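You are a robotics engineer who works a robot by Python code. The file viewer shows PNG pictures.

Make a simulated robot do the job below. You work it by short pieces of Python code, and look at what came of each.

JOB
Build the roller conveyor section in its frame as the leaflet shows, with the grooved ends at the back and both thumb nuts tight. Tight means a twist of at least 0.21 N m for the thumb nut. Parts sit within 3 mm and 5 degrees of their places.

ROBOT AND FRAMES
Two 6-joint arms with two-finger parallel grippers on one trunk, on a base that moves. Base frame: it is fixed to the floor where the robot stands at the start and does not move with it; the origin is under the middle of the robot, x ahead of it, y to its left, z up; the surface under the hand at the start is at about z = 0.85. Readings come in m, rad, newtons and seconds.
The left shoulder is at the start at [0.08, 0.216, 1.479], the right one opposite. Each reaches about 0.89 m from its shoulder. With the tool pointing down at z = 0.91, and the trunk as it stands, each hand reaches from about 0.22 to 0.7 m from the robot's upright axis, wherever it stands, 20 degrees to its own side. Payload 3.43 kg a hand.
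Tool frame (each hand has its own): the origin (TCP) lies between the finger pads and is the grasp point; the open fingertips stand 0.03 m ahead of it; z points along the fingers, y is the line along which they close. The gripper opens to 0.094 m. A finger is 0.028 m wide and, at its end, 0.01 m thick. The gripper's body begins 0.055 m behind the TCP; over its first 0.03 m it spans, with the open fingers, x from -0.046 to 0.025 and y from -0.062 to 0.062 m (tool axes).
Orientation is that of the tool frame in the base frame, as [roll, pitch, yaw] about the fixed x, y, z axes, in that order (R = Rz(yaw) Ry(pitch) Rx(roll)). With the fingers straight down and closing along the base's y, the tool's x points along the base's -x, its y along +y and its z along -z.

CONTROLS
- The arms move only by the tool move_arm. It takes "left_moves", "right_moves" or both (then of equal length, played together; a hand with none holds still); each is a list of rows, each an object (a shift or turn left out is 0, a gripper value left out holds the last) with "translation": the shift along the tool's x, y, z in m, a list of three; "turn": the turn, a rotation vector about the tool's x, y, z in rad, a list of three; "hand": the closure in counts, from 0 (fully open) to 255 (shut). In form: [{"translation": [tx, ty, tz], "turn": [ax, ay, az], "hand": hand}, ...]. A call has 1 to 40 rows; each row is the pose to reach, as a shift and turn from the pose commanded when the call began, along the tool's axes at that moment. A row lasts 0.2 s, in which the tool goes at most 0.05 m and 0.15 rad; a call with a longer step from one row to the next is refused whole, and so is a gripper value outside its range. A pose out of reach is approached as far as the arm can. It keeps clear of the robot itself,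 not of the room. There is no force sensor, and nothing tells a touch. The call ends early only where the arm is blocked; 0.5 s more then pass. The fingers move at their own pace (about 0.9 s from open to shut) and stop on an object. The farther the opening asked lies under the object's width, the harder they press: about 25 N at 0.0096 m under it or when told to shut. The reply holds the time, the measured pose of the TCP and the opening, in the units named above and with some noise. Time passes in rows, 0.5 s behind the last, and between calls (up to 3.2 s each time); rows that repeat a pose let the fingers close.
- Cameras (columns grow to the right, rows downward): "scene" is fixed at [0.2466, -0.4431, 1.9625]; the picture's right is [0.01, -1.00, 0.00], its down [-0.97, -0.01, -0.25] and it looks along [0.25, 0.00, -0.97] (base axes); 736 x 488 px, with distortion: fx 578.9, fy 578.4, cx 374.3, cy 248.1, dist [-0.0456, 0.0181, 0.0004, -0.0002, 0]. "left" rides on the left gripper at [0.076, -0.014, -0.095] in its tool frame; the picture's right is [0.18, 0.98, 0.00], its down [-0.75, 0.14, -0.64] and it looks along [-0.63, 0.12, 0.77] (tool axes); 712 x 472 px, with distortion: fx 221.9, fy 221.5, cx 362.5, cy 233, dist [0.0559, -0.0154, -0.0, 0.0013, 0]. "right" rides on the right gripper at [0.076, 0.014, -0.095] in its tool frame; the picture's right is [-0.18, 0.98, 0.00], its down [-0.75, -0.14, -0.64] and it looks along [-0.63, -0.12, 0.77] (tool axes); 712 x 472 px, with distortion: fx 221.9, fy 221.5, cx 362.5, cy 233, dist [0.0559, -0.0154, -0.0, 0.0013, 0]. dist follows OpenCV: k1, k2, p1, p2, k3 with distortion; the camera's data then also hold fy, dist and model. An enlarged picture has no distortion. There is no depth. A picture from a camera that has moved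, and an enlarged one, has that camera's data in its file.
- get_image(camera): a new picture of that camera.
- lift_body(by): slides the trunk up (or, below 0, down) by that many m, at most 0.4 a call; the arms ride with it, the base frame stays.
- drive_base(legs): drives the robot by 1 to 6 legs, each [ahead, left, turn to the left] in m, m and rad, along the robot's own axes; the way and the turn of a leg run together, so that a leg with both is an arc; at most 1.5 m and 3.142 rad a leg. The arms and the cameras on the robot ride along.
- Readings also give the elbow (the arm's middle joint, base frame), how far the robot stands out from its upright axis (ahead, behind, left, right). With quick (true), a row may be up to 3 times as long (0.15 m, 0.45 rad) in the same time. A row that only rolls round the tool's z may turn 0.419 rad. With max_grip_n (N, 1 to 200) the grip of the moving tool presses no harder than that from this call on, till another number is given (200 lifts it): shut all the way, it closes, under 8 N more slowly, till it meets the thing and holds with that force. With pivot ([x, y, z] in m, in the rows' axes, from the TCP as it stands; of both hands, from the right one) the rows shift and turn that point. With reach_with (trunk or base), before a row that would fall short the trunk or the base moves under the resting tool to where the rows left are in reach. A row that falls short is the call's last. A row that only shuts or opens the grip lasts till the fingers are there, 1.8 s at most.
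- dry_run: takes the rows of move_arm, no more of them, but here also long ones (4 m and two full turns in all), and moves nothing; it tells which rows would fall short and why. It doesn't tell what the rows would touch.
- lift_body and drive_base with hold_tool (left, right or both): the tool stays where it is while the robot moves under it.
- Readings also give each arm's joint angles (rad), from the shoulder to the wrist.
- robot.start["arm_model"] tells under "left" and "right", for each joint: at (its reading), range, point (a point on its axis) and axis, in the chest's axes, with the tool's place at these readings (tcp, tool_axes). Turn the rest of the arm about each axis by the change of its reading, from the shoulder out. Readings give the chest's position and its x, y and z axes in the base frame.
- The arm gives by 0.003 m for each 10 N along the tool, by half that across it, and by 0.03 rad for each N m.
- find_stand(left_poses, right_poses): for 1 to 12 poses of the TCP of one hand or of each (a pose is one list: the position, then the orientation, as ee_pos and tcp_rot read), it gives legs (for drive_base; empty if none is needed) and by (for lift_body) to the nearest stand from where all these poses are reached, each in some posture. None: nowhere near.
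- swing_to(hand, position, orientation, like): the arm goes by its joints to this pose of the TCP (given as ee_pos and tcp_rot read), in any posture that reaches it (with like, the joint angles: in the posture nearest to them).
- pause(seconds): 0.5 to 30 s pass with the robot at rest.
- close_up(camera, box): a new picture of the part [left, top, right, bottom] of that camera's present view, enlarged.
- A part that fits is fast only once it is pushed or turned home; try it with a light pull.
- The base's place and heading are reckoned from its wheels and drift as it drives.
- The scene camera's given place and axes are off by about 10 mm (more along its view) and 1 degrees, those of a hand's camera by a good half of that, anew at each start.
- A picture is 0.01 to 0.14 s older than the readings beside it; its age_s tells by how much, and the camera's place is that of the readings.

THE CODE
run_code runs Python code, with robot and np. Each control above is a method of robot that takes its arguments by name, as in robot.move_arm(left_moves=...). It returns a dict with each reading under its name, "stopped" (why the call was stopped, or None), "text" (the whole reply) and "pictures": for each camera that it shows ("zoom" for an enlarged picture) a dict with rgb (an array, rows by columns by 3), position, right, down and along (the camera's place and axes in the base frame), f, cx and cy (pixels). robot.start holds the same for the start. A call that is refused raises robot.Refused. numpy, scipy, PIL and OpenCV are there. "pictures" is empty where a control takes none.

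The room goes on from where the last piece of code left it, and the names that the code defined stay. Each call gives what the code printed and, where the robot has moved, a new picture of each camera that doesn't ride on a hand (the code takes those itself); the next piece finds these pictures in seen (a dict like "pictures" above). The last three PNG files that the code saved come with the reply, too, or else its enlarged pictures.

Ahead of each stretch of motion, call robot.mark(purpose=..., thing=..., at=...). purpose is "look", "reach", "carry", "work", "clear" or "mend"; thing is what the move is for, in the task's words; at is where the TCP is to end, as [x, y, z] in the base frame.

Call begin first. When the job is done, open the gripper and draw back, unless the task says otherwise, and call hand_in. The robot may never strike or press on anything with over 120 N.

Request:
begin()

```text
The code runs in /workdir/runs/start0.
time_s: 0.0
left_ee_pos: [0.5806, -0.0186, 1.098]
left_tcp_rot: [-3.141, 0.0, 3.141]
left_finger_gap: 0.0942
left_joint angles: [-0.438, 0.641, 0.0, 1.344, 0.0, -1.984, 0.438]
left_elbow: [0.3018, 0.1095, 1.2107]
right_ee_pos: [0.3675, -0.4026, 1.0002]
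right_tcp_rot: [3.141, 0.001, 3.141]
right_finger_gap: 0.0939
right_joint angles: [0.576, -0.003, 0.0, 1.97, 0.0, -1.969, -0.576]
right_elbow: [0.1061, -0.235, 1.1165]
trunk travel left (down, up): [-0.81, 0.03]
robot x, y, heading: [-0.0023, 0.0004, -0.001]
stands out: [0.631, 0.332, 0.308, 0.465]
chest position: [0.0009, 0.0006, 1.4777]
chest axes: [[1.0, 0.0, -0.0002], [0.0, 1.0, 0.0001], [0.0002, -0.0001, 1.0]]
at 0 s; pictures: scene
```

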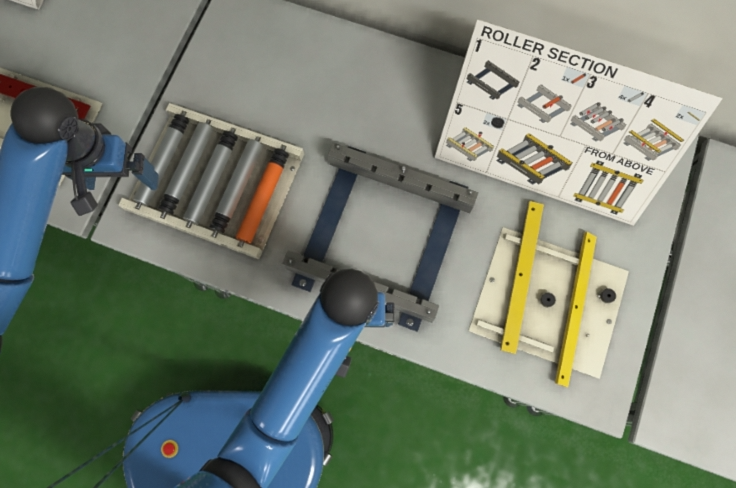

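```python
from PIL import Image
import cv2, json
print(robot.start.keys())
print(robot.start['arm_model'])
print({k:v for k,v in robot.start['pictures']['scene'].items() if k!='rgb'})
def save(p,name):
    Image.fromarray(np.asarray(p['rgb']).astype(np.uint8)).save(name)
Z={}
for n,b in [('leaf',[430,10,730,230]),('leafa',[450,30,590,130]),('leafb',[560,60,710,170])]:
    r=robot.close_up(camera='scene',box=b)
    Z[n]=r['pictures']['zoom']; save(Z[n],n+'.png')
    print({k:v for k,v in Z[n].items() if k!='rgb'},Z[n]['rgb'].shape)
```

```text
dict_keys(['stopped', 'text', 'time_s', 'left_ee_pos', 'left_tcp_rot', 'left_finger_gap', 'left_joint angles', 'left_elbow', 'right_ee_pos', 'right_tcp_rot', 'right_finger_gap', 'right_joint angles', 'right_elbow', 'trunk travel left (down, up)', 'robot x, y, heading', 'stands out', 'chest position', 'chest axes', 'pictures', 'arm_model'])
{'left': {'at': [-0.4386, 0.64036, 0.0, 1.34443, -0.00017, -1.98479, 0.4379], 'range': [[-1.8675, 1.8675], [-1.15192, 2.16421], [0.0, 0.0], [0.03491, 2.56563], [-2.86234, 2.86234], [-2.00713, 2.00713], [-3.00197, 3.00197]], 'point': [[0.0797, 0.2158, 0.1021], [0.0797, 0.2158, 0.0002], [0.1385, 0.1882, -0.087], [0.3027, 0.1112, -0.2682], [0.4004, 0.0653, -0.2612], [0.5793, -0.0186, -0.1743], [0.5794, -0.0186, -0.2443]], 'axis': [[-0.0002, 0.0001, 1.0], [-0.4246, -0.9054, 0.0], [0.0, 0.0, 0.0], [-0.4246, -0.9054, 0.0], [-0.8288, 0.3887, -0.4026], [-0.4245, -0.9054, -0.0003], [-0.0004, -0.0001, 1.0]], 'slides': [False, False, False, False, False, False, False], 'tcp': [0.5794, -0.0186, -0.3793], 'tool_axes': [[-1.0, 0.0006, -0.0004], [0.0006, 1.0, 0.0001], [0.0004, 0.0001, -1.0]]}, 'right': {'at': [0.57578, -0.00279, 0.0, 1.97117, 0.0, -1.96838, -0.57578], 'range': [[-1.8675, 1.8675], [-1.15192, 2.16421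], [0.0, 0.0], [0.03491, 2.56563], [-2.86234, 2.86234], [-2.00713, 2.00713], [-3.00197, 3.00197]], 'point': [[0.0797, -0.2155, 0.1021], [0.0797, -0.2155, 0.0002], [0.0795, -0.2154, -0.1085], [0.11, -0.2352, -0.3623], [0.2006, -0.294, -0.357], [0.3676, -0.4024, -0.2734], [0.3676, -0.4024, -0.3434]], 'axis': [[0.0002, -0.0001, -1.0], [-0.5445, -0.8388, 0.0], [0.0, 0.0, 0.0], [-0.5445, -0.8388, 0.0], [0.7732, -0.502, 0.3875], [-0.5445, -0.8388, 0.0], [0.0002, -0.0002, -1.0]], 'slides': [False, False, False, False, False, False, False], 'tcp': [0.3676, -0.4024, -0.4784], 'tool_axes': [[-1.0, 0.0, -0.0002], [0.0, 1.0, -0.0002], [0.0002, -0.0002, -1.0]]}}
{'position': array([ 0.2466, -0.4431,  1.9625]), 'right': array([ 0.0094, -1.    ,  0.    ]), 'down': array([-0.9687, -0.0091, -0.2483]), 'along': array([ 0.2482,  0.0023, -0.9687]), 'f': 578.9, 'cx': 374.3, 'cy': 248.1, 'fy': 578.4, 'dist': array([-0.0456,  0.0181,  0.0004, -0.0002,  0.    ]), 'model': 'radial', 'age_s': 0.121}
{'position': array([ 0.2466, -0.4431,  1.9625]), 'right': array([ 0.0094, -1.    ,  0.    ]), 'down': array([-0.9687, -0.0091, -0.2483]), 'along': array([ 0.2482,  0.0023, -0.9687]), 'f': 1249.0, 'cx': -84.2, 'cy': 525.3, 'age_s': 0.121} (486, 736, 3)
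{'position': array([ 0.2466, -0.4431,  1.9625]), 'right': array([ 0.0094, -1.    ,  0.    ]), 'down': array([-0.9687, -0.0091, -0.2483]), 'along': array([ 0.2482,  0.0023, -0.9687]), 'f': 2747.5, 'cx': -330.5, 'cy': 1049.0, 'age_s': 0.121} (486, 736, 3)
{'position': array([ 0.2466, -0.4431,  1.9625]), 'right': array([ 0.0094, -1.    ,  0.    ]), 'down': array([-0.9687, -0.0091, -0.2483]), 'along': array([ 0.2482,  0.0023, -0.9687]), 'f': 2489.8, 'cx': -768.8, 'cy': 824.5, 'age_s': 0.121} (486, 736, 3)
at 0 s; pictures: leaf.png, leafa.png, leafb.png
```

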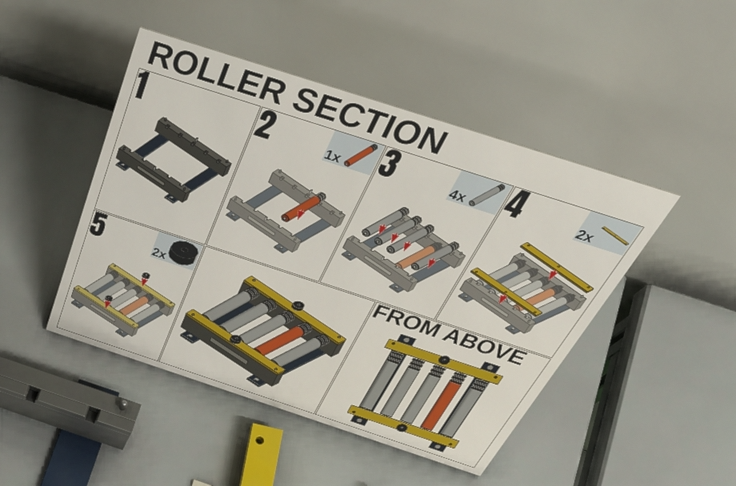

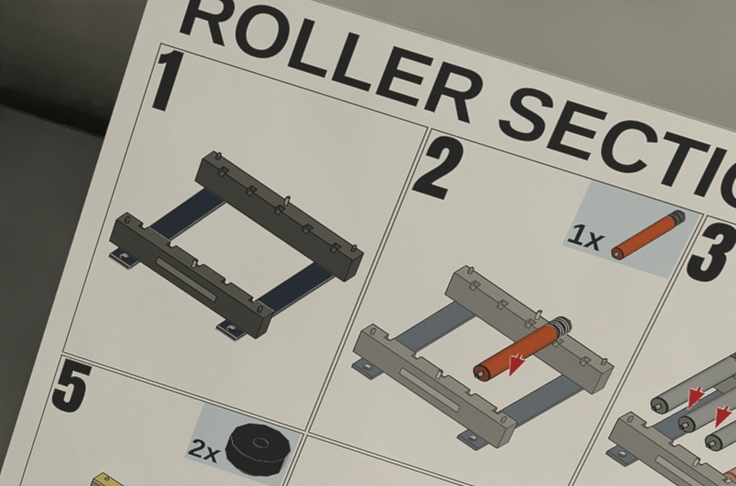

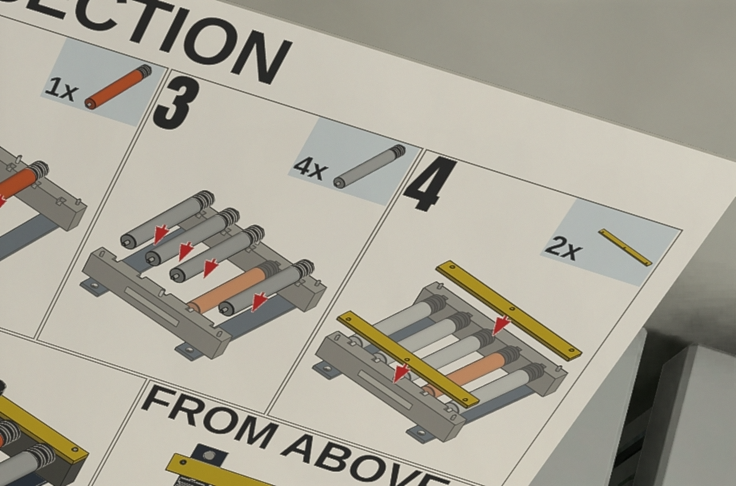

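```python
for n,b in [('leafc',[435,100,535,170]),('leafd',[485,115,595,190]),('leafe',[555,140,675,225])]:
    r=robot.close_up(camera='scene',box=b)
    Z[n]=r['pictures']['zoom']; save(Z[n],n+'.png')
```

```text
at 0 s; pictures: leafc.png, leafd.png, leafe.png
```

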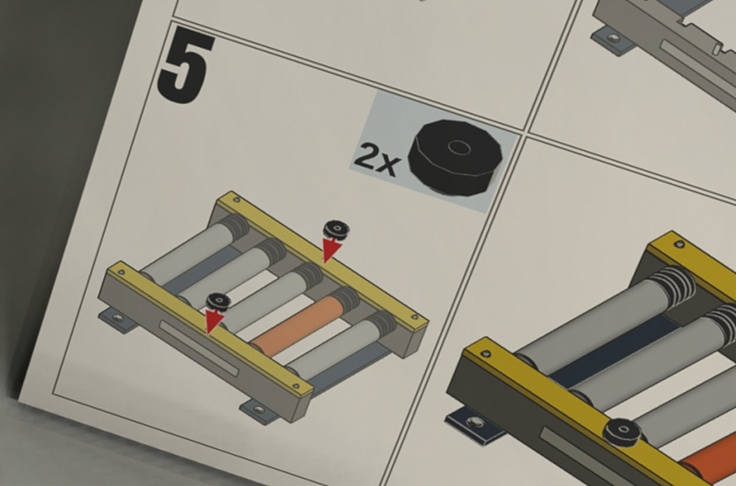

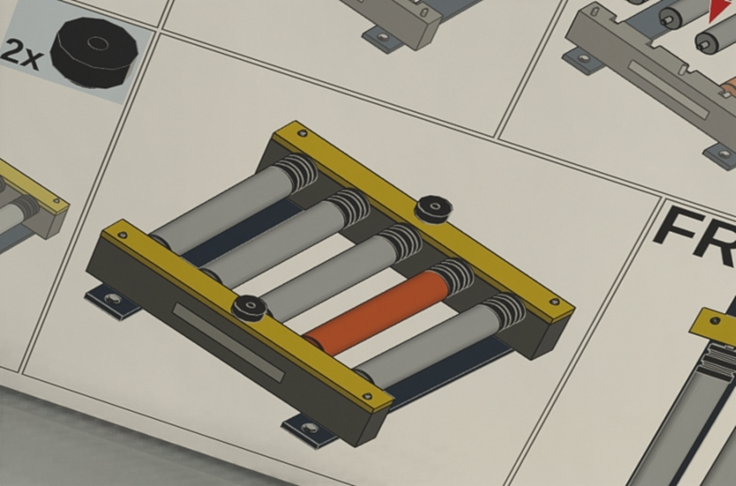

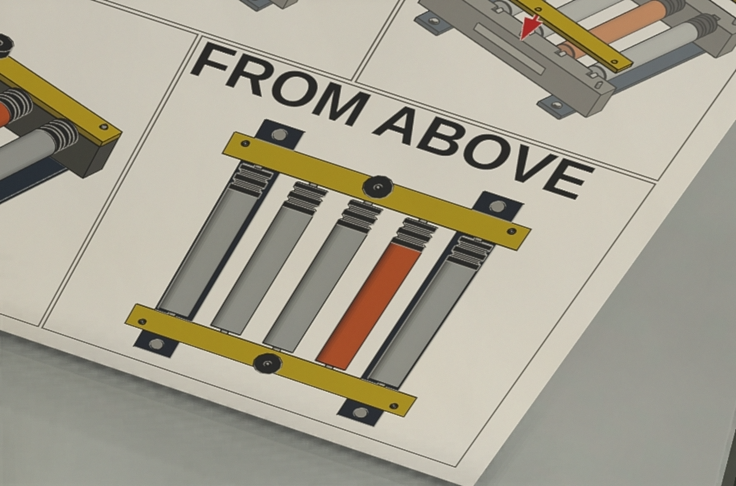

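```python
for n,b in [('rol',[105,90,325,270]),('frame',[265,125,495,345]),('bars',[440,190,660,400])]:
    r=robot.close_up(camera='scene',box=b)
    Z[n]=r['pictures']['zoom']; save(Z[n],n+'.png')
    print({k:v for k,v in Z[n].items() if k in('f','cx','cy')},Z[n]['rgb'].shape)
```

```text
{'f': 1544.5, 'cx': 797.3, 'cy': 427.4} (486, 736, 3)
{'f': 1273.8, 'cx': 355.2, 'cy': 272.3} (486, 736, 3)
{'f': 1323.2, 'cx': -38.0, 'cy': 134.5} (486, 736, 3)
at 0 s; pictures: rol.png, frame.png, bars.png
```

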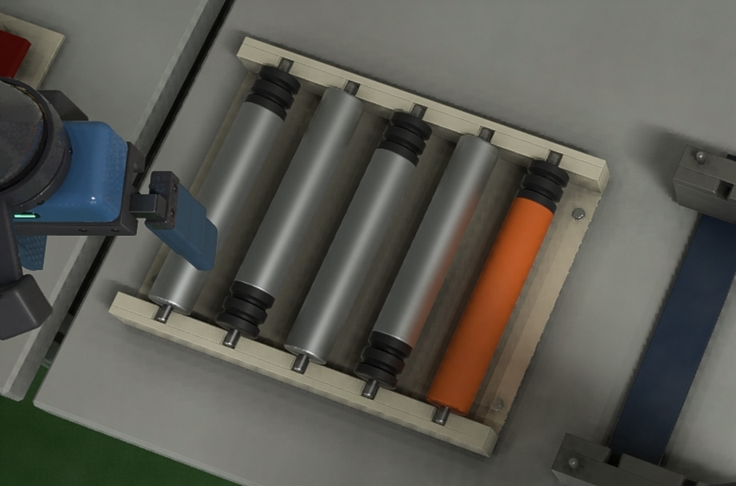

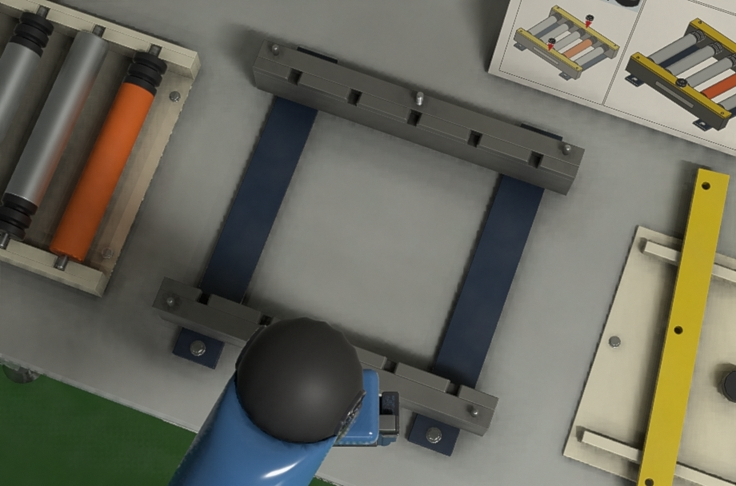

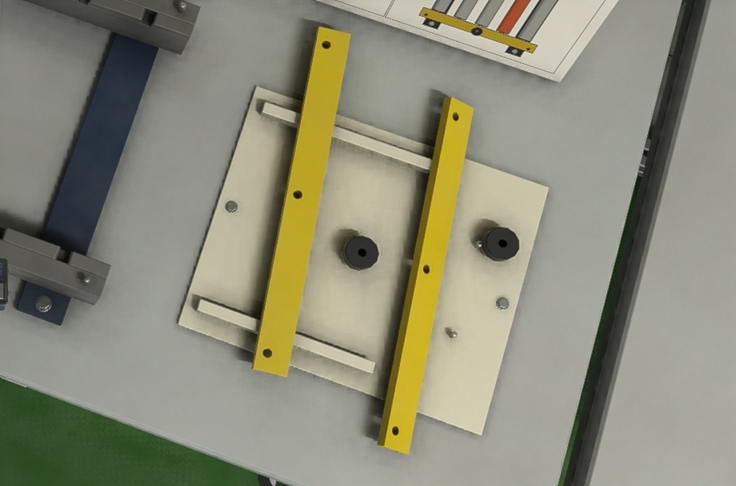

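```python
H={}
for c in ['left','right']:
    r=robot.get_image(camera=c); H[c+'0']=r['pictures'][c]; save(H[c+'0'],c+'0.png')
    print({k:v for k,v in H[c+'0'].items() if k!='rgb'})
r=robot.close_up(camera='scene',box=[530,220,670,400]); Z['bar2']=r['pictures']['zoom']; save(Z['bar2'],'bar2.png')
print(r['text'])
```

```text
{'position': array([ 0.5031, -0.0321,  1.1931]), 'right': array([-0.1837,  0.983 ,  0.0014]), 'down': array([0.7536, 0.1399, 0.6422]), 'along': array([ 0.6311,  0.119 , -0.7665]), 'f': 221.9, 'cx': 362.5, 'cy': 233.0, 'fy': 221.5, 'dist': array([ 0.0559, -0.0154, -0.    ,  0.0013,  0.    ]), 'model': 'radial', 'age_s': 0.107}
{'position': array([ 0.2911, -0.387 ,  1.0948]), 'right': array([0.1841, 0.9829, 0.0023]), 'down': array([ 0.7533, -0.1426,  0.642 ]), 'along': array([ 0.6313, -0.1165, -0.7667]), 'f': 221.9, 'cx': 362.5, 'cy': 233.0, 'fy': 221.5, 'dist': array([ 0.0559, -0.0154, -0.    ,  0.0013,  0.    ]), 'model': 'radial', 'age_s': 0.119}
2.66 times; it has an f, cx and cy of its own
at 0 s; pictures: left0.png, right0.png, bar2.png
```

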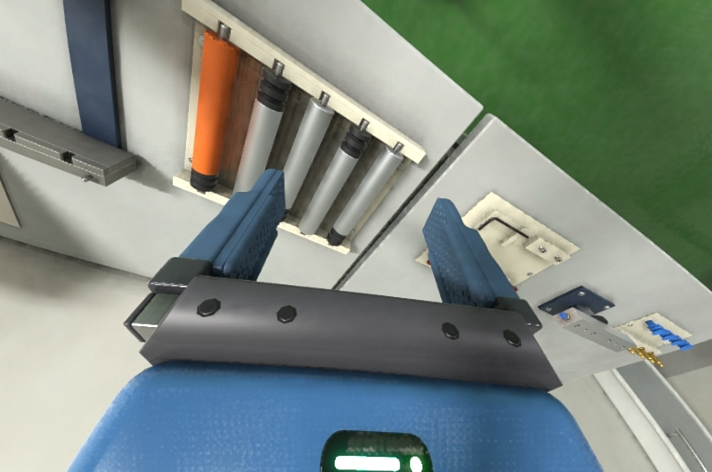

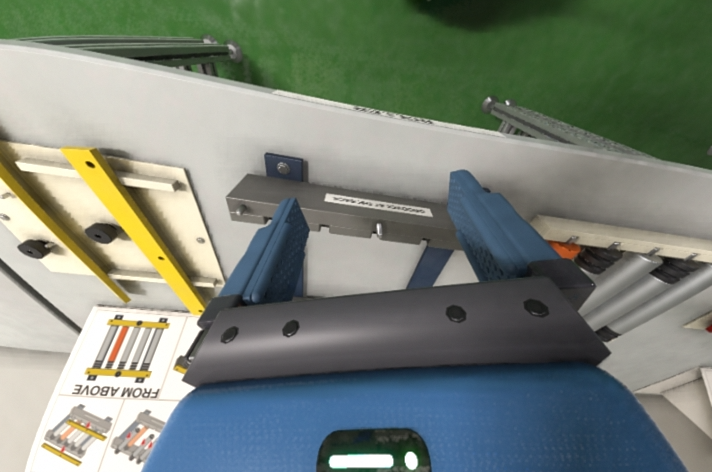

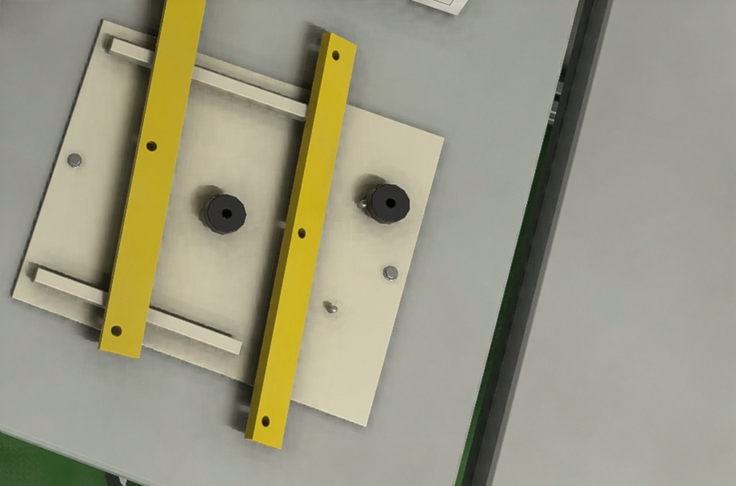

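```python
def zoom(cam,box,name):
    r=robot.close_up(camera=cam,box=box); Z[name]=r['pictures']['zoom']; save(Z[name],name+'.png'); return Z[name]
zoom('right',[215,140,475,280],'r_rail')
zoom('right',[0,130,240,320],'r_bars')
zoom('scene',[525,260,645,340],'nuts')
```

```text
at 0 s; pictures: r_rail.png, r_bars.png, nuts.png
```

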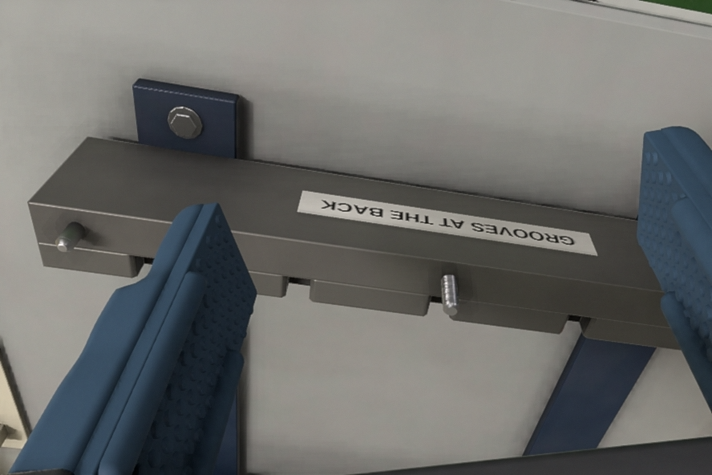

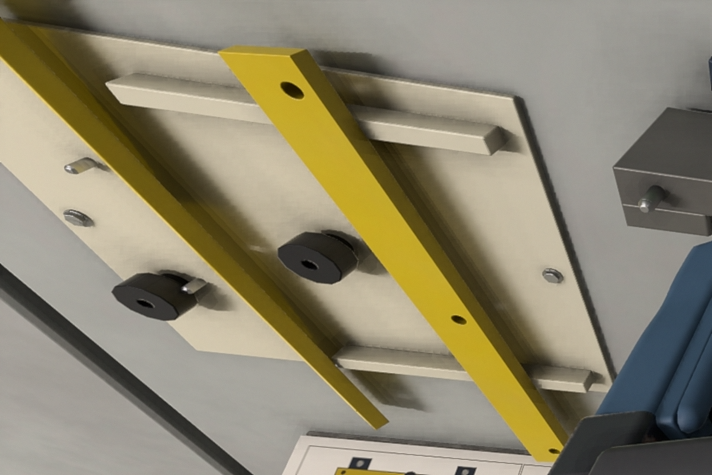

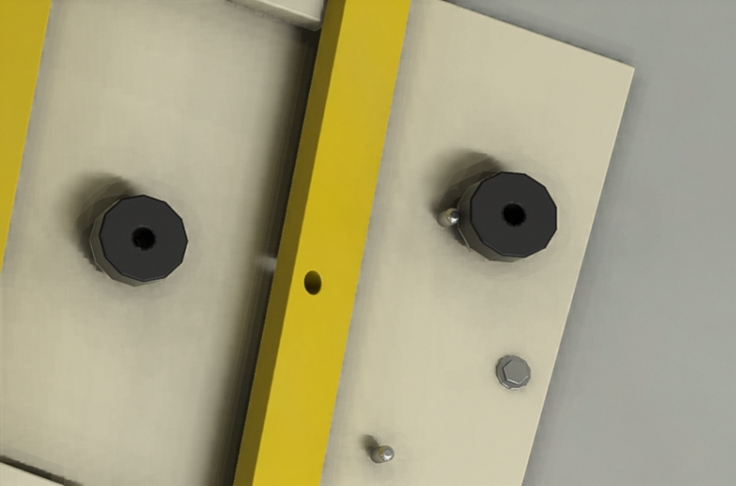

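```python
from scipy.spatial.transform import Rotation as Rot
np.set_printoptions(precision=4,suppress=True,linewidth=160)
def ray(p,uv):
    u,v=uv
    if 'dist' in p and p.get('dist') is not None:
        K=np.array([[p['f'],0,p['cx']],[0,p.get('fy',p['f']),p['cy']],[0,0,1]])
        x,y=cv2.undistortPointsIter(np.array([[[u,v]]],float),K,np.array(p['dist'],float),None,None,(cv2.TERM_CRITERIA_COUNT,50,0))[0,0]
    else: x,y=(u-p['cx'])/p['f'],(v-p['cy'])/p['f']
    d=np.array(p['right'])*x+np.array(p['down'])*y+np.array(p['along'])
    return np.array(p['position'],float),d/np.linalg.norm(d)
def onz(p,uv,z):
    o,d=ray(p,uv); return o+d*(z-o[2])/d[2]
def tri(obs):
    A=np.zeros((3,3));b=np.zeros(3)
    rs=[ray(p,uv) for p,uv in obs]
    for o,d in rs:
        M=np.eye(3)-np.outer(d,d);A+=M;b+=M@o
    X=np.linalg.solve(A,b)
    return X,[np.linalg.norm(np.cross(X-o,d)) for o,d in rs]
print('FR pin',tri([(Z['frame'],(476,411)),(Z['r_rail'],(62,245))]))
print('FR bolt',tri([(Z['frame'],(434,435)),(Z['r_rail'],(184,123))]))
print('bar1 hole near',tri([(Z['bars'],(267,353)),(Z['r_bars'],(292,90))]))
print('bar1 hole mid',tri([(Z['bars'],(297,194)),(Z['r_bars'],(459,319))]))
print('bar1 hole far',tri([(Z['bars'],(326,44)),(Z['r_bars'],(553,451))]))
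print('nut1',tri([(Z['nuts'],(144,238)),(Z['r_bars'],(311,264))]))
print('nut2',tri([(Z['nuts'],(513,214)),(Z['r_bars'],(145,304))]))
for n,uv in [('BLpin',(275,47)),('Bstud',(421,96)),('BRpin',(567,148)),('FLpin',(170,301)),('FRpin',(476,411))]:
    print(n,onz(Z['frame'],uv,0.91))
for uv in [(286,64),(163,313),(555,158),(441,415)]: print(onz(Z['rol'],uv,0.89))
sc=robot.start['pictures']['scene']
for uv in [(95,240),(620,435),(330,430),(260,392),(125,430)]: print(uv,onz(sc,uv,0.85),onz(sc,uv,0.3))
r=robot.close_up(camera='left',box=[160,0,440,260]); print(r.keys()); save(r['pictures']['zoom'],'l_rol.png'); Z['l_rol']=r['pictures']['zoom']
```

```text
FR pin (array([ 0.4012, -0.5427,  0.8964]), [np.float64(0.0010279980462139702), np.float64(0.0010279980462139942)])
FR bolt (array([ 0.3914, -0.5116,  0.8173]), [np.float64(0.0019534222548784944), np.float64(0.001953422254878456)])
bar1 hole near (array([ 0.3427, -0.6956,  0.854 ]), [np.float64(0.0032091122078498255), np.float64(0.003209112207849877)])
bar1 hole mid (array([ 0.4799, -0.7269,  0.8565]), [np.float64(0.0004172263057774492), np.float64(0.00041722630577738137)])
bar1 hole far (array([ 0.6144, -0.7576,  0.8607]), [np.float64(0.0009451442307266407), np.float64(0.0009451442307268826)])
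nut1 (array([ 0.4295, -0.7807,  0.8529]), [np.float64(0.0016462690887025894), np.float64(0.0016462690887025548)])
nut2 (array([ 0.4368, -0.8989,  0.8563]), [np.float64(0.002672232182211081), np.float64(0.0026722321822111117)])
BLpin [ 0.7234 -0.367   0.91  ]
Bstud [ 0.6778 -0.4973  0.91  ]
BRpin [ 0.6303 -0.6248  0.91  ]
FLpin [ 0.4897 -0.2838  0.91  ]
FRpin [ 0.3984 -0.542   0.91  ]
[ 0.8039 -0.0478  0.89  ]
[0.6033 0.0237 0.89  ]
[ 0.7284 -0.2568  0.89  ]
[ 0.5282 -0.1845  0.89  ]
(95, 240) [0.5433 0.1212 0.85  ] [0.69   0.4001 0.3   ]
(620, 435) [ 0.1784 -0.8989  0.85  ] [ 0.1447 -1.1243  0.3   ]
(330, 430) [ 0.1845 -0.3621  0.85  ] [ 0.1538 -0.322   0.3   ]
(260, 392) [ 0.2513 -0.2291  0.85  ] [ 0.2536 -0.1233  0.3   ]
(125, 430) [0.1787 0.0187 0.85  ] [0.1452 0.2471 0.3   ]
dict_keys(['stopped', 'text', '1.89 times; it has an f, cx and cy of its own', 'pictures'])
at 0 s; pictures: l_rol.png
```

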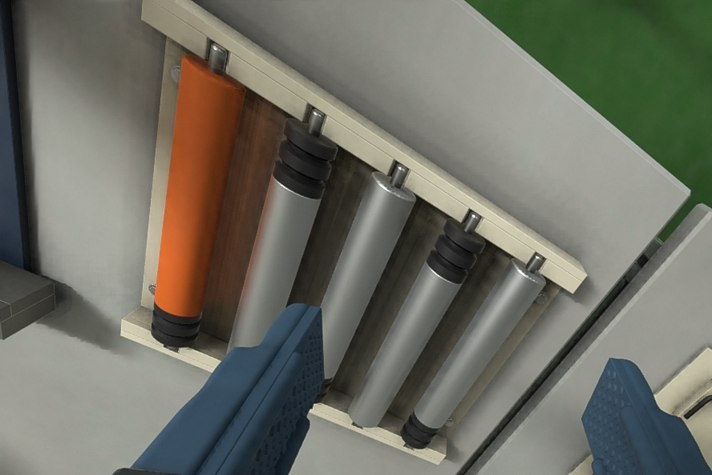

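```python
def z6(cam,c,name,k=6):
    W,Hh=(736,488) if cam=='scene' else (712,472)
    w,h=W/k/2,Hh/k/2
    x=min(max(c[0],w),W-w); y=min(max(c[1],h),Hh-h)
    return zoom(cam,[int(round(x-w)),int(round(y-h)),int(round(x+w)),int(round(y+h))],name)
z6('scene',(368,165),'s_BL'); z6('scene',(435,185),'s_BR'); z6('scene',(310,268),'s_FL')
```

```text
at 0 s; pictures: s_BL.png, s_BR.png, s_FL.png
```

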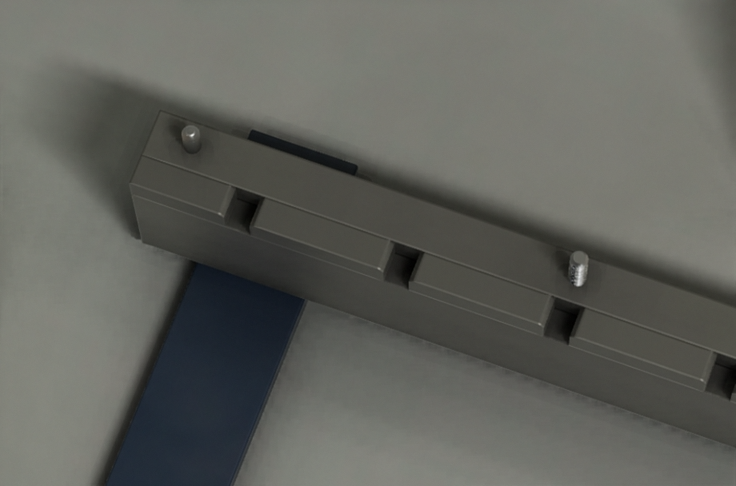

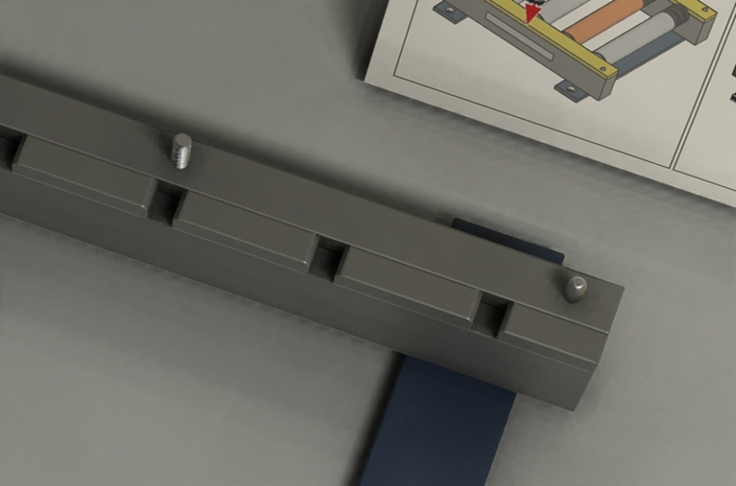

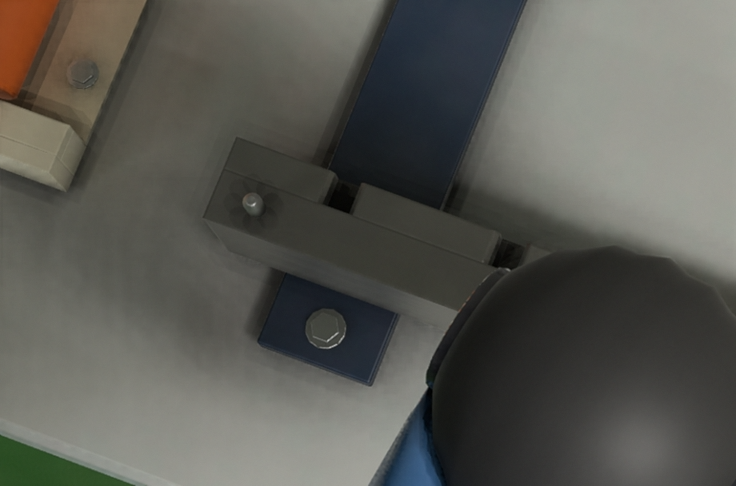

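```python
z6('scene',(410,305),'s_FR'); z6('scene',(255,145),'s_TB'); z6('scene',(220,232),'s_TF')
```

```text
at 0 s; pictures: s_FR.png, s_TB.png, s_TF.png
```

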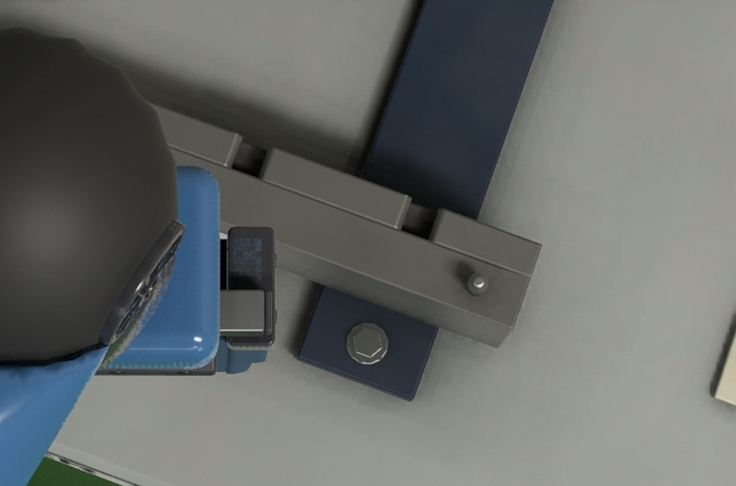

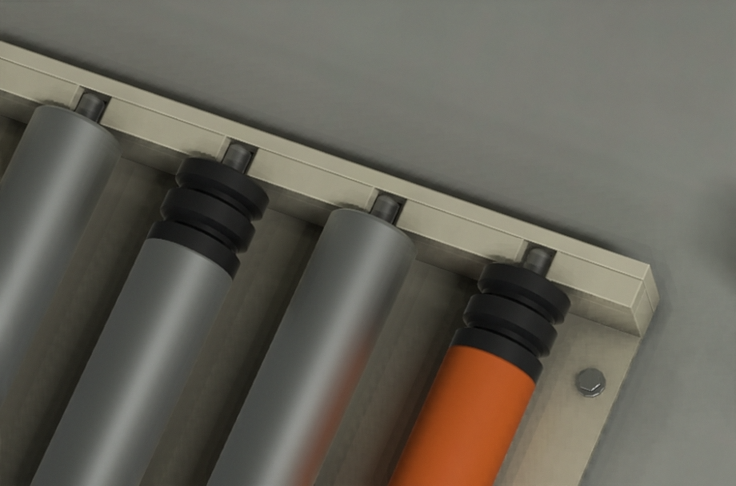

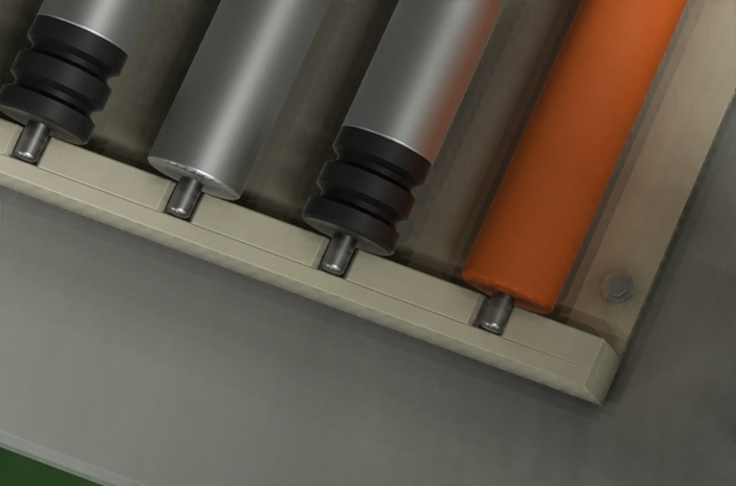

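```python
z6('scene',(190,125),'s_TBL'); z6('scene',(160,210),'s_TFL'); z6('left',(100,150),'l_BL',4)
```

```text
at 0 s; pictures: s_TBL.png, s_TFL.png, l_BL.png
```

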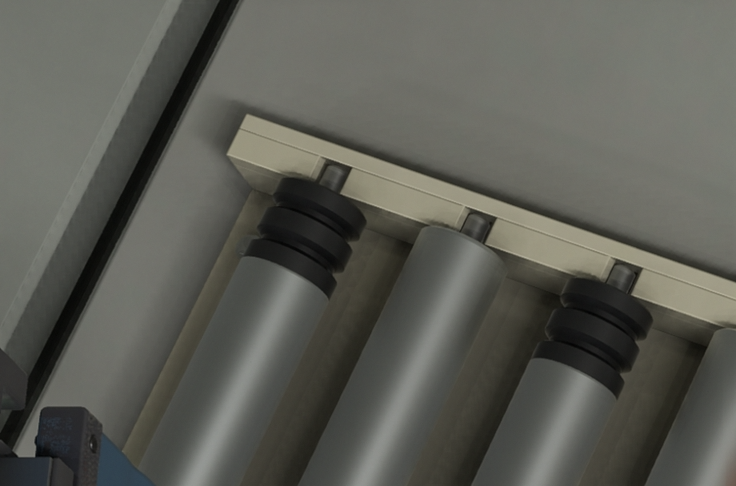

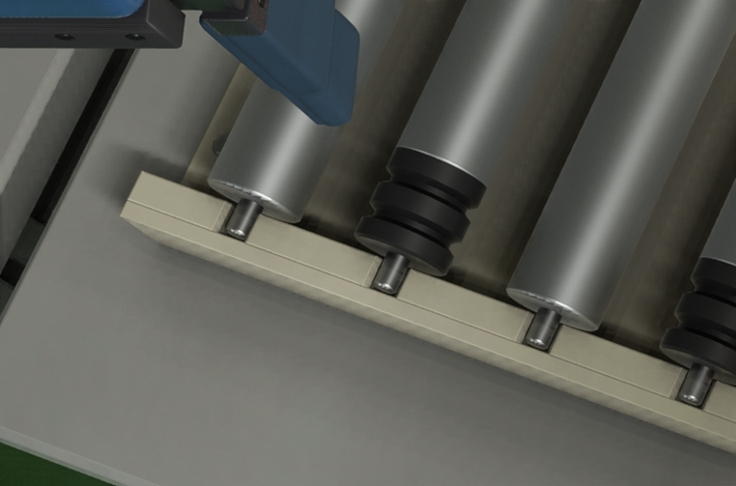

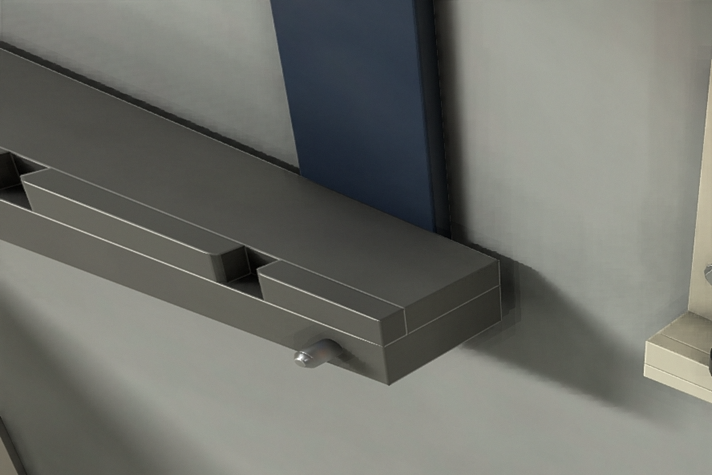

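```python
z6('left',(250,55),'l_T1',4); z6('left',(360,135),'l_T2',5); z6('left',(350,225),'l_fing',2.6)
```

```text
at 0 s; pictures: l_T1.png, l_T2.png, l_fing.png
```

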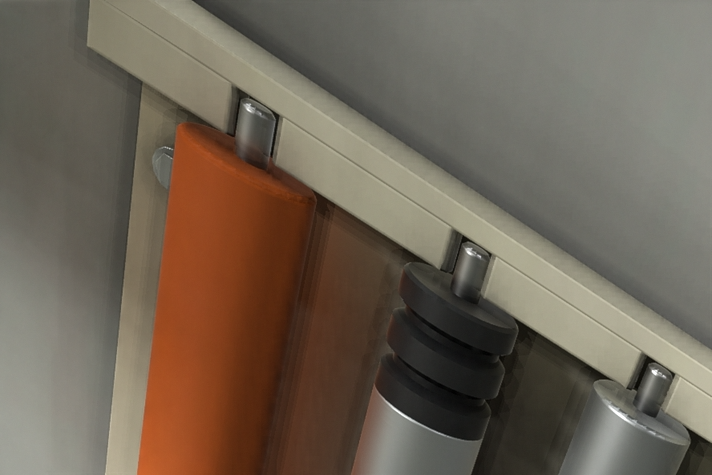

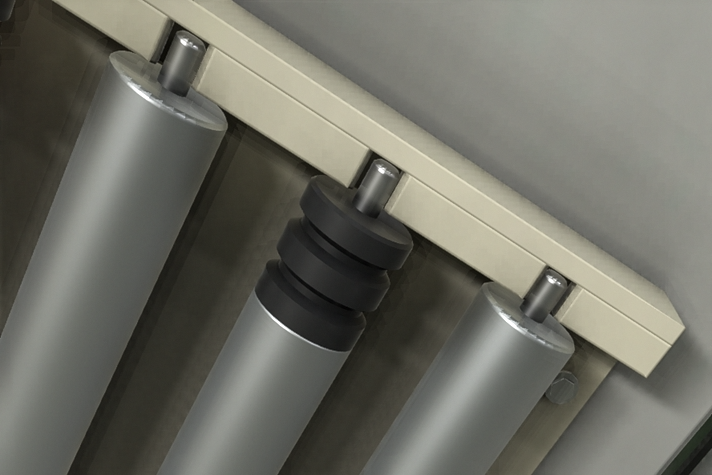

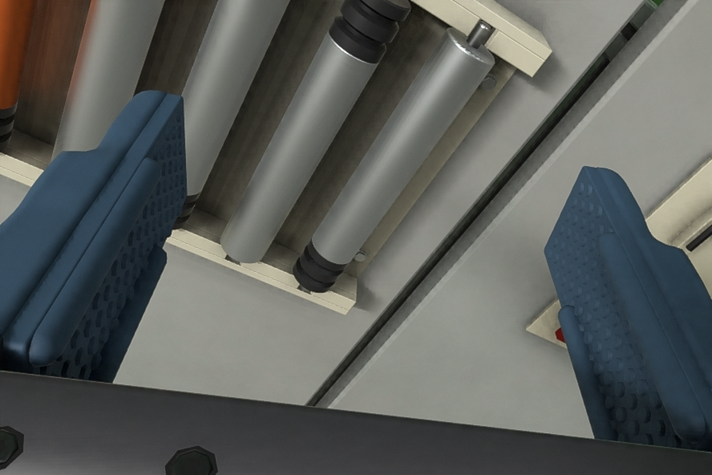

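```python
z6('right',(262,192),'r_FR',6); z6('right',(375,222),'r_FM',6); z6('right',(130,385),'r_leaf',2.6)
r=robot.get_image(camera='right'); print(r['text']); print(r.keys())
```

```text
taken
dict_keys(['stopped', 'text', 'taken', 'pictures'])
at 0 s; pictures: r_FR.png, r_FM.png, r_leaf.png
```

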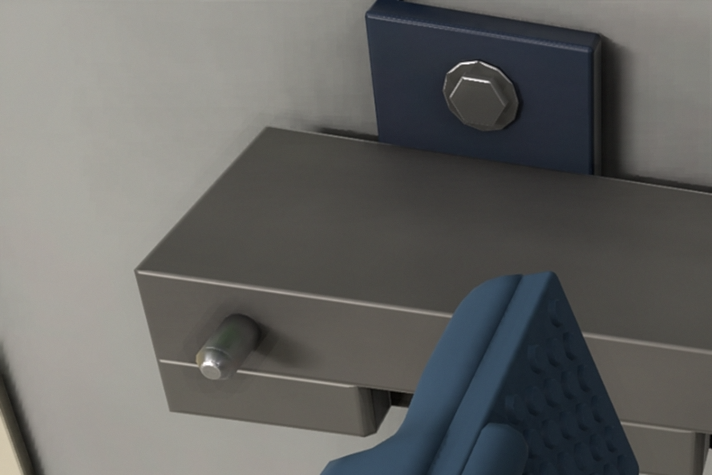

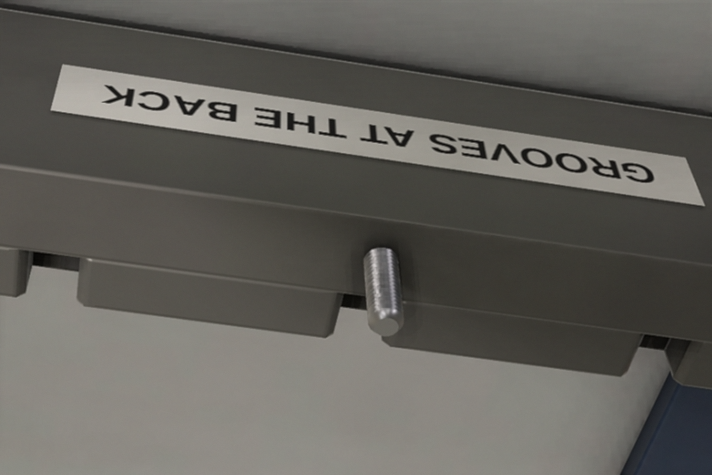

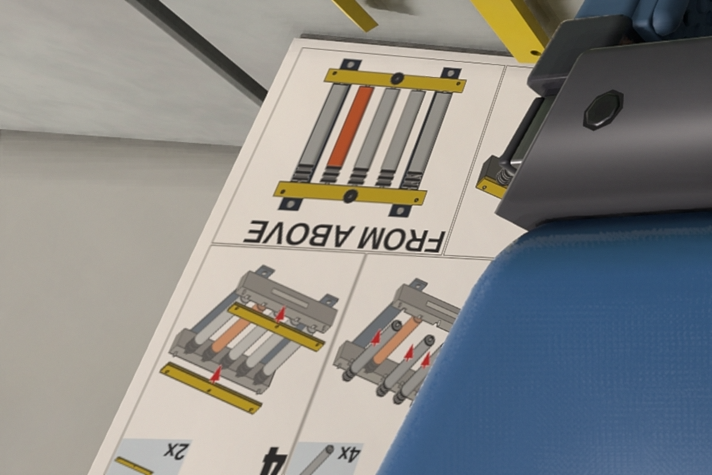

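```python
for n in ['l_rol','l_BL','l_T1','l_T2','l_fing','r_rail','r_FR','r_FM']:
    print(n,Z[n]['position'],Z[n]['right'],Z[n]['along'],Z[n]['f'],Z[n]['cx'],Z[n]['cy'])
from PIL import ImageDraw
def sheet(obs,name,half=14,k=5,cols=8):
    n=len(obs); rows=(n+cols-1)//cols; s=(2*half+1)*k
    im=Image.new('RGB',(cols*(s+4),rows*(s+4)),'white'); d=ImageDraw.Draw(im)
    for i,(img,lab,uv) in enumerate(obs):
        a=np.asarray(Z[img]['rgb']).astype(np.float32)
        M=np.array([[1/k,0,uv[0]-(s-1)/2/k],[0,1/k,uv[1]-(s-1)/2/k]])
        c=cv2.warpAffine(a,M,(s,s),flags=cv2.INTER_CUBIC|cv2.WARP_INVERSE_MAP)
        lo,hi=np.percentile(c,0.5),np.percentile(c,99.8); c=np.clip((c-lo)/(hi-lo+1e-6),0,1)**0.8*255
        x,y=(i%cols)*(s+4),(i//cols)*(s+4)
        im.paste(Image.fromarray(c.astype(np.uint8)),(x,y))
        m=(s-1)/2
        for dx,dy in [(1,0),(-1,0),(0,1),(0,-1)]:
            d.line([x+m+dx*5,y+m+dy*5,x+m+dx*15,y+m+dy*15],fill='red')
        d.text((x+2,y+2),f'{i} {img} {lab}',fill='yellow')
    im.save(name)
OBS=[
('s_BL','BL_o',(160,111)),('s_BL','BL_s',(142,155)),('s_BL','BL_i',(131,182)),('s_BL','BL_ib',(142,242)),('s_BL','BL_pin',(190,132)),('s_BL','B_stud',(579,258)),
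('s_BR','BR_o',(625,287)),('s_BR','BR_s',(609,333)),('s_BR','BR_i',(598,361)),('s_BR','BR_ib',(574,411)),('s_BR','BR_pin',(577,283)),('s_BR','B_stud',(182,140)),
('s_FL','FL_i',(236,138)),('s_FL','FL_s',(223,169)),('s_FL','FL_o',(203,217)),('s_FL','FL_pin',(252,201)),
('s_FR','FR_i',(542,244)),('s_FR','FR_s',(531,275)),('s_FR','FR_o',(513,326)),('s_FR','FR_ob',(498,347)),('s_FR','FR_pin',(479,283)),
('l_BL','BL_i',(379,320)),('l_BL','BL_s',(383,346)),('l_BL','BL_o',(389,385)),('l_BL','BL_ib',(498,260)),('l_BL','BL_ob',(501,321)),('l_BL','BL_pin',(301,361)),
('r_FR','FR_o',(135,270)),('r_FR','FR_s',(157,361)),('r_FR','FR_i',(169,411)),('r_FR','FR_ob',(268,127)),('r_FR','FR_pin',(210,370)),('r_FM','F_stud',(386,327)),
('s_TB','tBR_o',(650,265)),('s_TB','tBR_s',(643,280)),('s_TB','tBR_i',(631,307)),('s_TBL','tBL_o',(246,114)),('s_TBL','tBL_s',(240,127)),('s_TBL','tBL_i',(227,153)),
('s_TF','tFR_i',(604,339)),('s_TFL','tFL_i',(142,171)),('s_TFL','tFL_s',(127,200)),('s_TFL','tFL_o',(121,214)),
('l_T1','tFR_i',(87,45)),('l_T2','tFL_i',(645,377)),('l_T2','tFL_s',(672,345)),('l_T2','tFL_o',(685,328)),('l_fing','tBL_o',(348,314)),('l_BL','tBR_i',(645,342)),('l_BL','tBR_o',(644,376)),
]
sheet(OBS,'sheet.png')
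```

```text
l_rol [ 0.5031 -0.0321  1.1931] [-0.1837  0.983   0.0014] [ 0.6311  0.119  -0.7665] 419.6 468.9 423.6
l_BL [ 0.5031 -0.0321  1.1931] [-0.1837  0.983   0.0014] [ 0.6311  0.119  -0.7665] 911.4 1400.2 567.4
l_T1 [ 0.5031 -0.0321  1.1931] [-0.1837  0.983   0.0014] [ 0.6311  0.119  -0.7665] 921.5 806.7 933.1
l_T2 [ 0.5031 -0.0321  1.1931] [-0.1837  0.983   0.0014] [ 0.6311  0.119  -0.7665] 1121.5 369.0 724.9
l_fing [ 0.5031 -0.0321  1.1931] [-0.1837  0.983   0.0014] [ 0.6311  0.119  -0.7665] 582.7 387.9 257.7
r_rail [ 0.2911 -0.387   1.0948] [0.1841 0.9829 0.0023] [ 0.6313 -0.1165 -0.7667] 618.2 403.1 300.4
r_FR [ 0.2911 -0.387   1.0948] [0.1841 0.9829 0.0023] [ 0.6313 -0.1165 -0.7667] 1359.1 960.5 486.7
r_FM [ 0.2911 -0.387   1.0948] [0.1841 0.9829 0.0023] [ 0.6313 -0.1165 -0.7667] 1345.1 281.3 303.8
at 0 s; pictures: sheet.png
```

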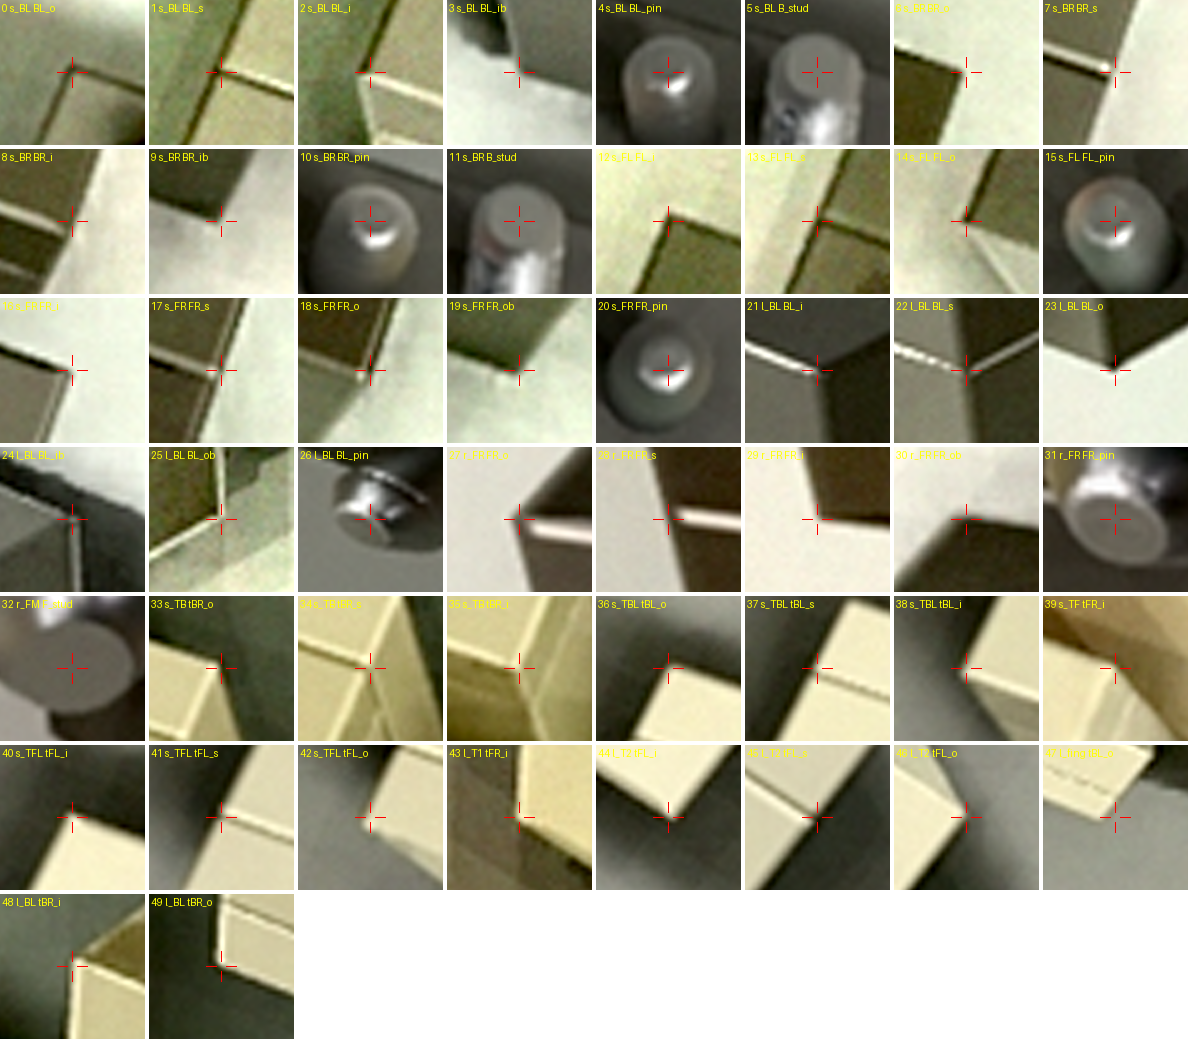

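```python
fix={2:(129.7,182.5),3:(141.5,241),6:(624,287),8:(597.5,362.5),10:(577,281.5),11:(182,139.5),15:(252,200),20:(479,282),26:(300,361.5),31:(210,371.5),37:(239.5,128),38:(226,153.5),42:(119.5,215),47:(345.5,315),48:(644.5,341)}
for i,uv in fix.items(): OBS[i]=(OBS[i][0],OBS[i][1],uv)
from scipy.optimize import least_squares
META={}  # image -> (camera, station, after_drive)
for n in Z:
    cam='left' if n.startswith('l_') else 'right' if n.startswith('r_') else 'scene'
    META[n]=(cam,cam[0]+'0',0)
# parameters: name -> (prior mean, prior sd)
PR={}
def addp(n,m,s): PR[n]=(m,s)
for c,sp,sr in [('scene',0.010,0.017),('left',0.004,0.008),('right',0.004,0.008)]:
    for i in range(3): addp(f'{c}_p{i}',0,sp*(2 if (c=='scene' and i==2) else 1)); addp(f'{c}_r{i}',0,sr)
for n,m in dict(fx=0.565,fy=-0.455,fz=0.88,fa=-0.337,L=0.15,vi=0.105,vs=0.117,vo=0.134,pu=0.14,pv=0.125,ph=0.012,sh=0.02,H=0.05,
                tx=0.67,ty=-0.11,tz=0.86,ta=-0.337,tL=0.15,tvi=0.105,tvs=0.117,tvo=0.122).items(): addp(n,m,0.2)
for i in range(3): addp(f'dr{i}',0,0.01)
def Rz(a): return Rot.from_euler('z',a).as_matrix()
def f2w(P,q): return np.array([P['fx'],P['fy'],P['fz']])+Rz(P['fa'])@np.array([q[1],-q[0],q[2]])
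def t2w(P,q): return np.array([P['tx'],P['ty'],P['tz']])+Rz(P['ta'])@np.array([q[1],-q[0],q[2]])
def point(P,lab):
    if lab.startswith('X'): return np.array([P[lab+k] for k in 'xyz'])
    a,b=lab.split('_')
    if a[0]=='t':
        sv=1 if a[1]=='B' else -1; su=1 if a[2]=='R' else -1
        return t2w(P,(su*P['tL'],sv*P['tv'+b],0))
    sv=1 if a[0]=='B' else -1
    if b=='stud': return f2w(P,(0,sv*P['pv'],P['sh']))
    su=1 if a[1]=='R' else -1
    if b=='pin': return f2w(P,(su*P['pu'],sv*P['pv'],P['ph']))
    return f2w(P,(su*P['L'],sv*P['v'+b[0]],-P['H'] if len(b)>1 else 0))
def campose(P,img):
    p=Z[img]; cam,st,ad=META[img]
    R=np.array([p['right'],p['down'],p['along']],float).T
    U,_,Vt=np.linalg.svd(R); R=U@Vt
    o=np.array(p['position'],float)
    o=o+R@np.array([P[f'{cam}_p{i}'] for i in range(3)])
    R=R@Rot.from_rotvec([P[f'{cam}_r{i}'] for i in range(3)]).as_matrix()
    if cam!='scene' and f'{st}_p0' in P:
        dR=Rot.from_rotvec([P[f'{st}_r{i}'] for i in range(3)]).as_matrix()
        c=o+R@np.array([0,-0.004,0.121])   # about the TCP
        o=c+dR@(o-c)+np.array([P[f'{st}_p{i}'] for i in range(3)]); R=dR@R
    if cam=='scene' or not ad:   # the world is that of the readings after the drive
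        D=Rz(P['dr2']); c=np.array([0.55,-0.45,0]); o=c+D@(o-c)+np.array([P['dr0'],P['dr1'],0]); R=D@R
    return o,R
def proj(P,img,X,cp=None):
    o,R=cp or campose(P,img); p=Z[img]; q=(np.asarray(X)-o)@R
    return np.stack([p['f']*q[...,0]/q[...,2]+p['cx'],p['f']*q[...,1]/q[...,2]+p['cy']],-1)
def cray(P,img,uv):
    o,R=campose(P,img); p=Z[img]; d=R@np.array([(uv[0]-p['cx'])/p['f'],(uv[1]-p['cy'])/p['f'],1]); return o,d/np.linalg.norm(d)
def conz(P,img,uv,z):
    o,d=cray(P,img,uv); return o+d*(z-o[2])/d[2]
def ctri(P,obs):
    A=np.zeros((3,3));b=np.zeros(3); rs=[cray(P,i,uv) for i,uv in obs]
    for o,d in rs: M=np.eye(3)-np.outer(d,d);A+=M;b+=M@o
    X=np.linalg.solve(A,b); return X,np.array([np.linalg.norm(np.cross(X-o,d)) for o,d in rs])
def station(st):
    for i in range(3): addp(f'{st}_p{i}',0,0.0003); addp(f'{st}_r{i}',0,0.0008)
station('l0'); station('r0')
P={}
def solve(show=True,extra=None):
    global P,SD
    names=list(PR); m=np.array([PR[n][0] for n in names]); s=np.array([PR[n][1] for n in names])
    x0=np.array([P.get(n,PR[n][0]) for n in names])
    def res(x):
        Q=dict(zip(names,x)); cps={i:campose(Q,i) for i in set(o[0] for o in OBS)}; pts={l:point(Q,l) for l in set(o[1] for o in OBS)}
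        r=[(proj(Q,i,pts[l],cps[i])-uv) for i,l,uv in OBS]
        r=[np.concatenate(r)/0.9,(x-m)/s]
        if extra: r.append(extra(Q))
        return np.concatenate(r)
    sol=least_squares(res,x0,x_scale=np.minimum(s,0.01),loss='soft_l1',f_scale=2.5)
    P=dict(zip(names,sol.x)); SD=dict(zip(names,np.sqrt(np.diag(np.linalg.inv(sol.jac.T@sol.jac)))))
    r=res(sol.x)[:2*len(OBS)].reshape(-1,2)*0.9
    print('rms px',np.sqrt((r**2).mean()))
    for o,e in zip(OBS,r):
        if np.abs(e).max()>2: print('  ',o,e)
    if show: print(', '.join(f'{n}={P[n]*1000:.1f}({SD[n]*1000:.1f})' for n in names if not (n[1].isdigit()) and not n.startswith('X')))
for i in range(3): addp(f'dr{i}',0,1e-6)
solve()
```

```text
rms px 0.5760287051774274
Traceback (most recent call last):
  File "code13", line 78, in <module>
    solve()
    ~~~~~^^
  File "code13", line 76, in solve
    if show: print(', '.join(f'{n}={P[n]*1000:.1f}({SD[n]*1000:.1f})' for n in names if not (n[1].isdigit()) and not n.startswith('X')))
                   ~~~~~~~~~^^^^^^^^^^^^^^^^^^^^^^^^^^^^^^^^^^^^^^^^^^^^^^^^^^^^^^^^^^^^^^^^^^^^^^^^^^^^^^^^^^^^^^^^^^^^^^^^^^^^^^^^^^^
  File "code13", line 76, in <genexpr>
    if show: print(', '.join(f'{n}={P[n]*1000:.1f}({SD[n]*1000:.1f})' for n in names if not (n[1].isdigit()) and not n.startswith('X')))
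                                                                                             ~^^^
IndexError: string index out of range
at 0 s; pictures: none, as the robot has not moved
```

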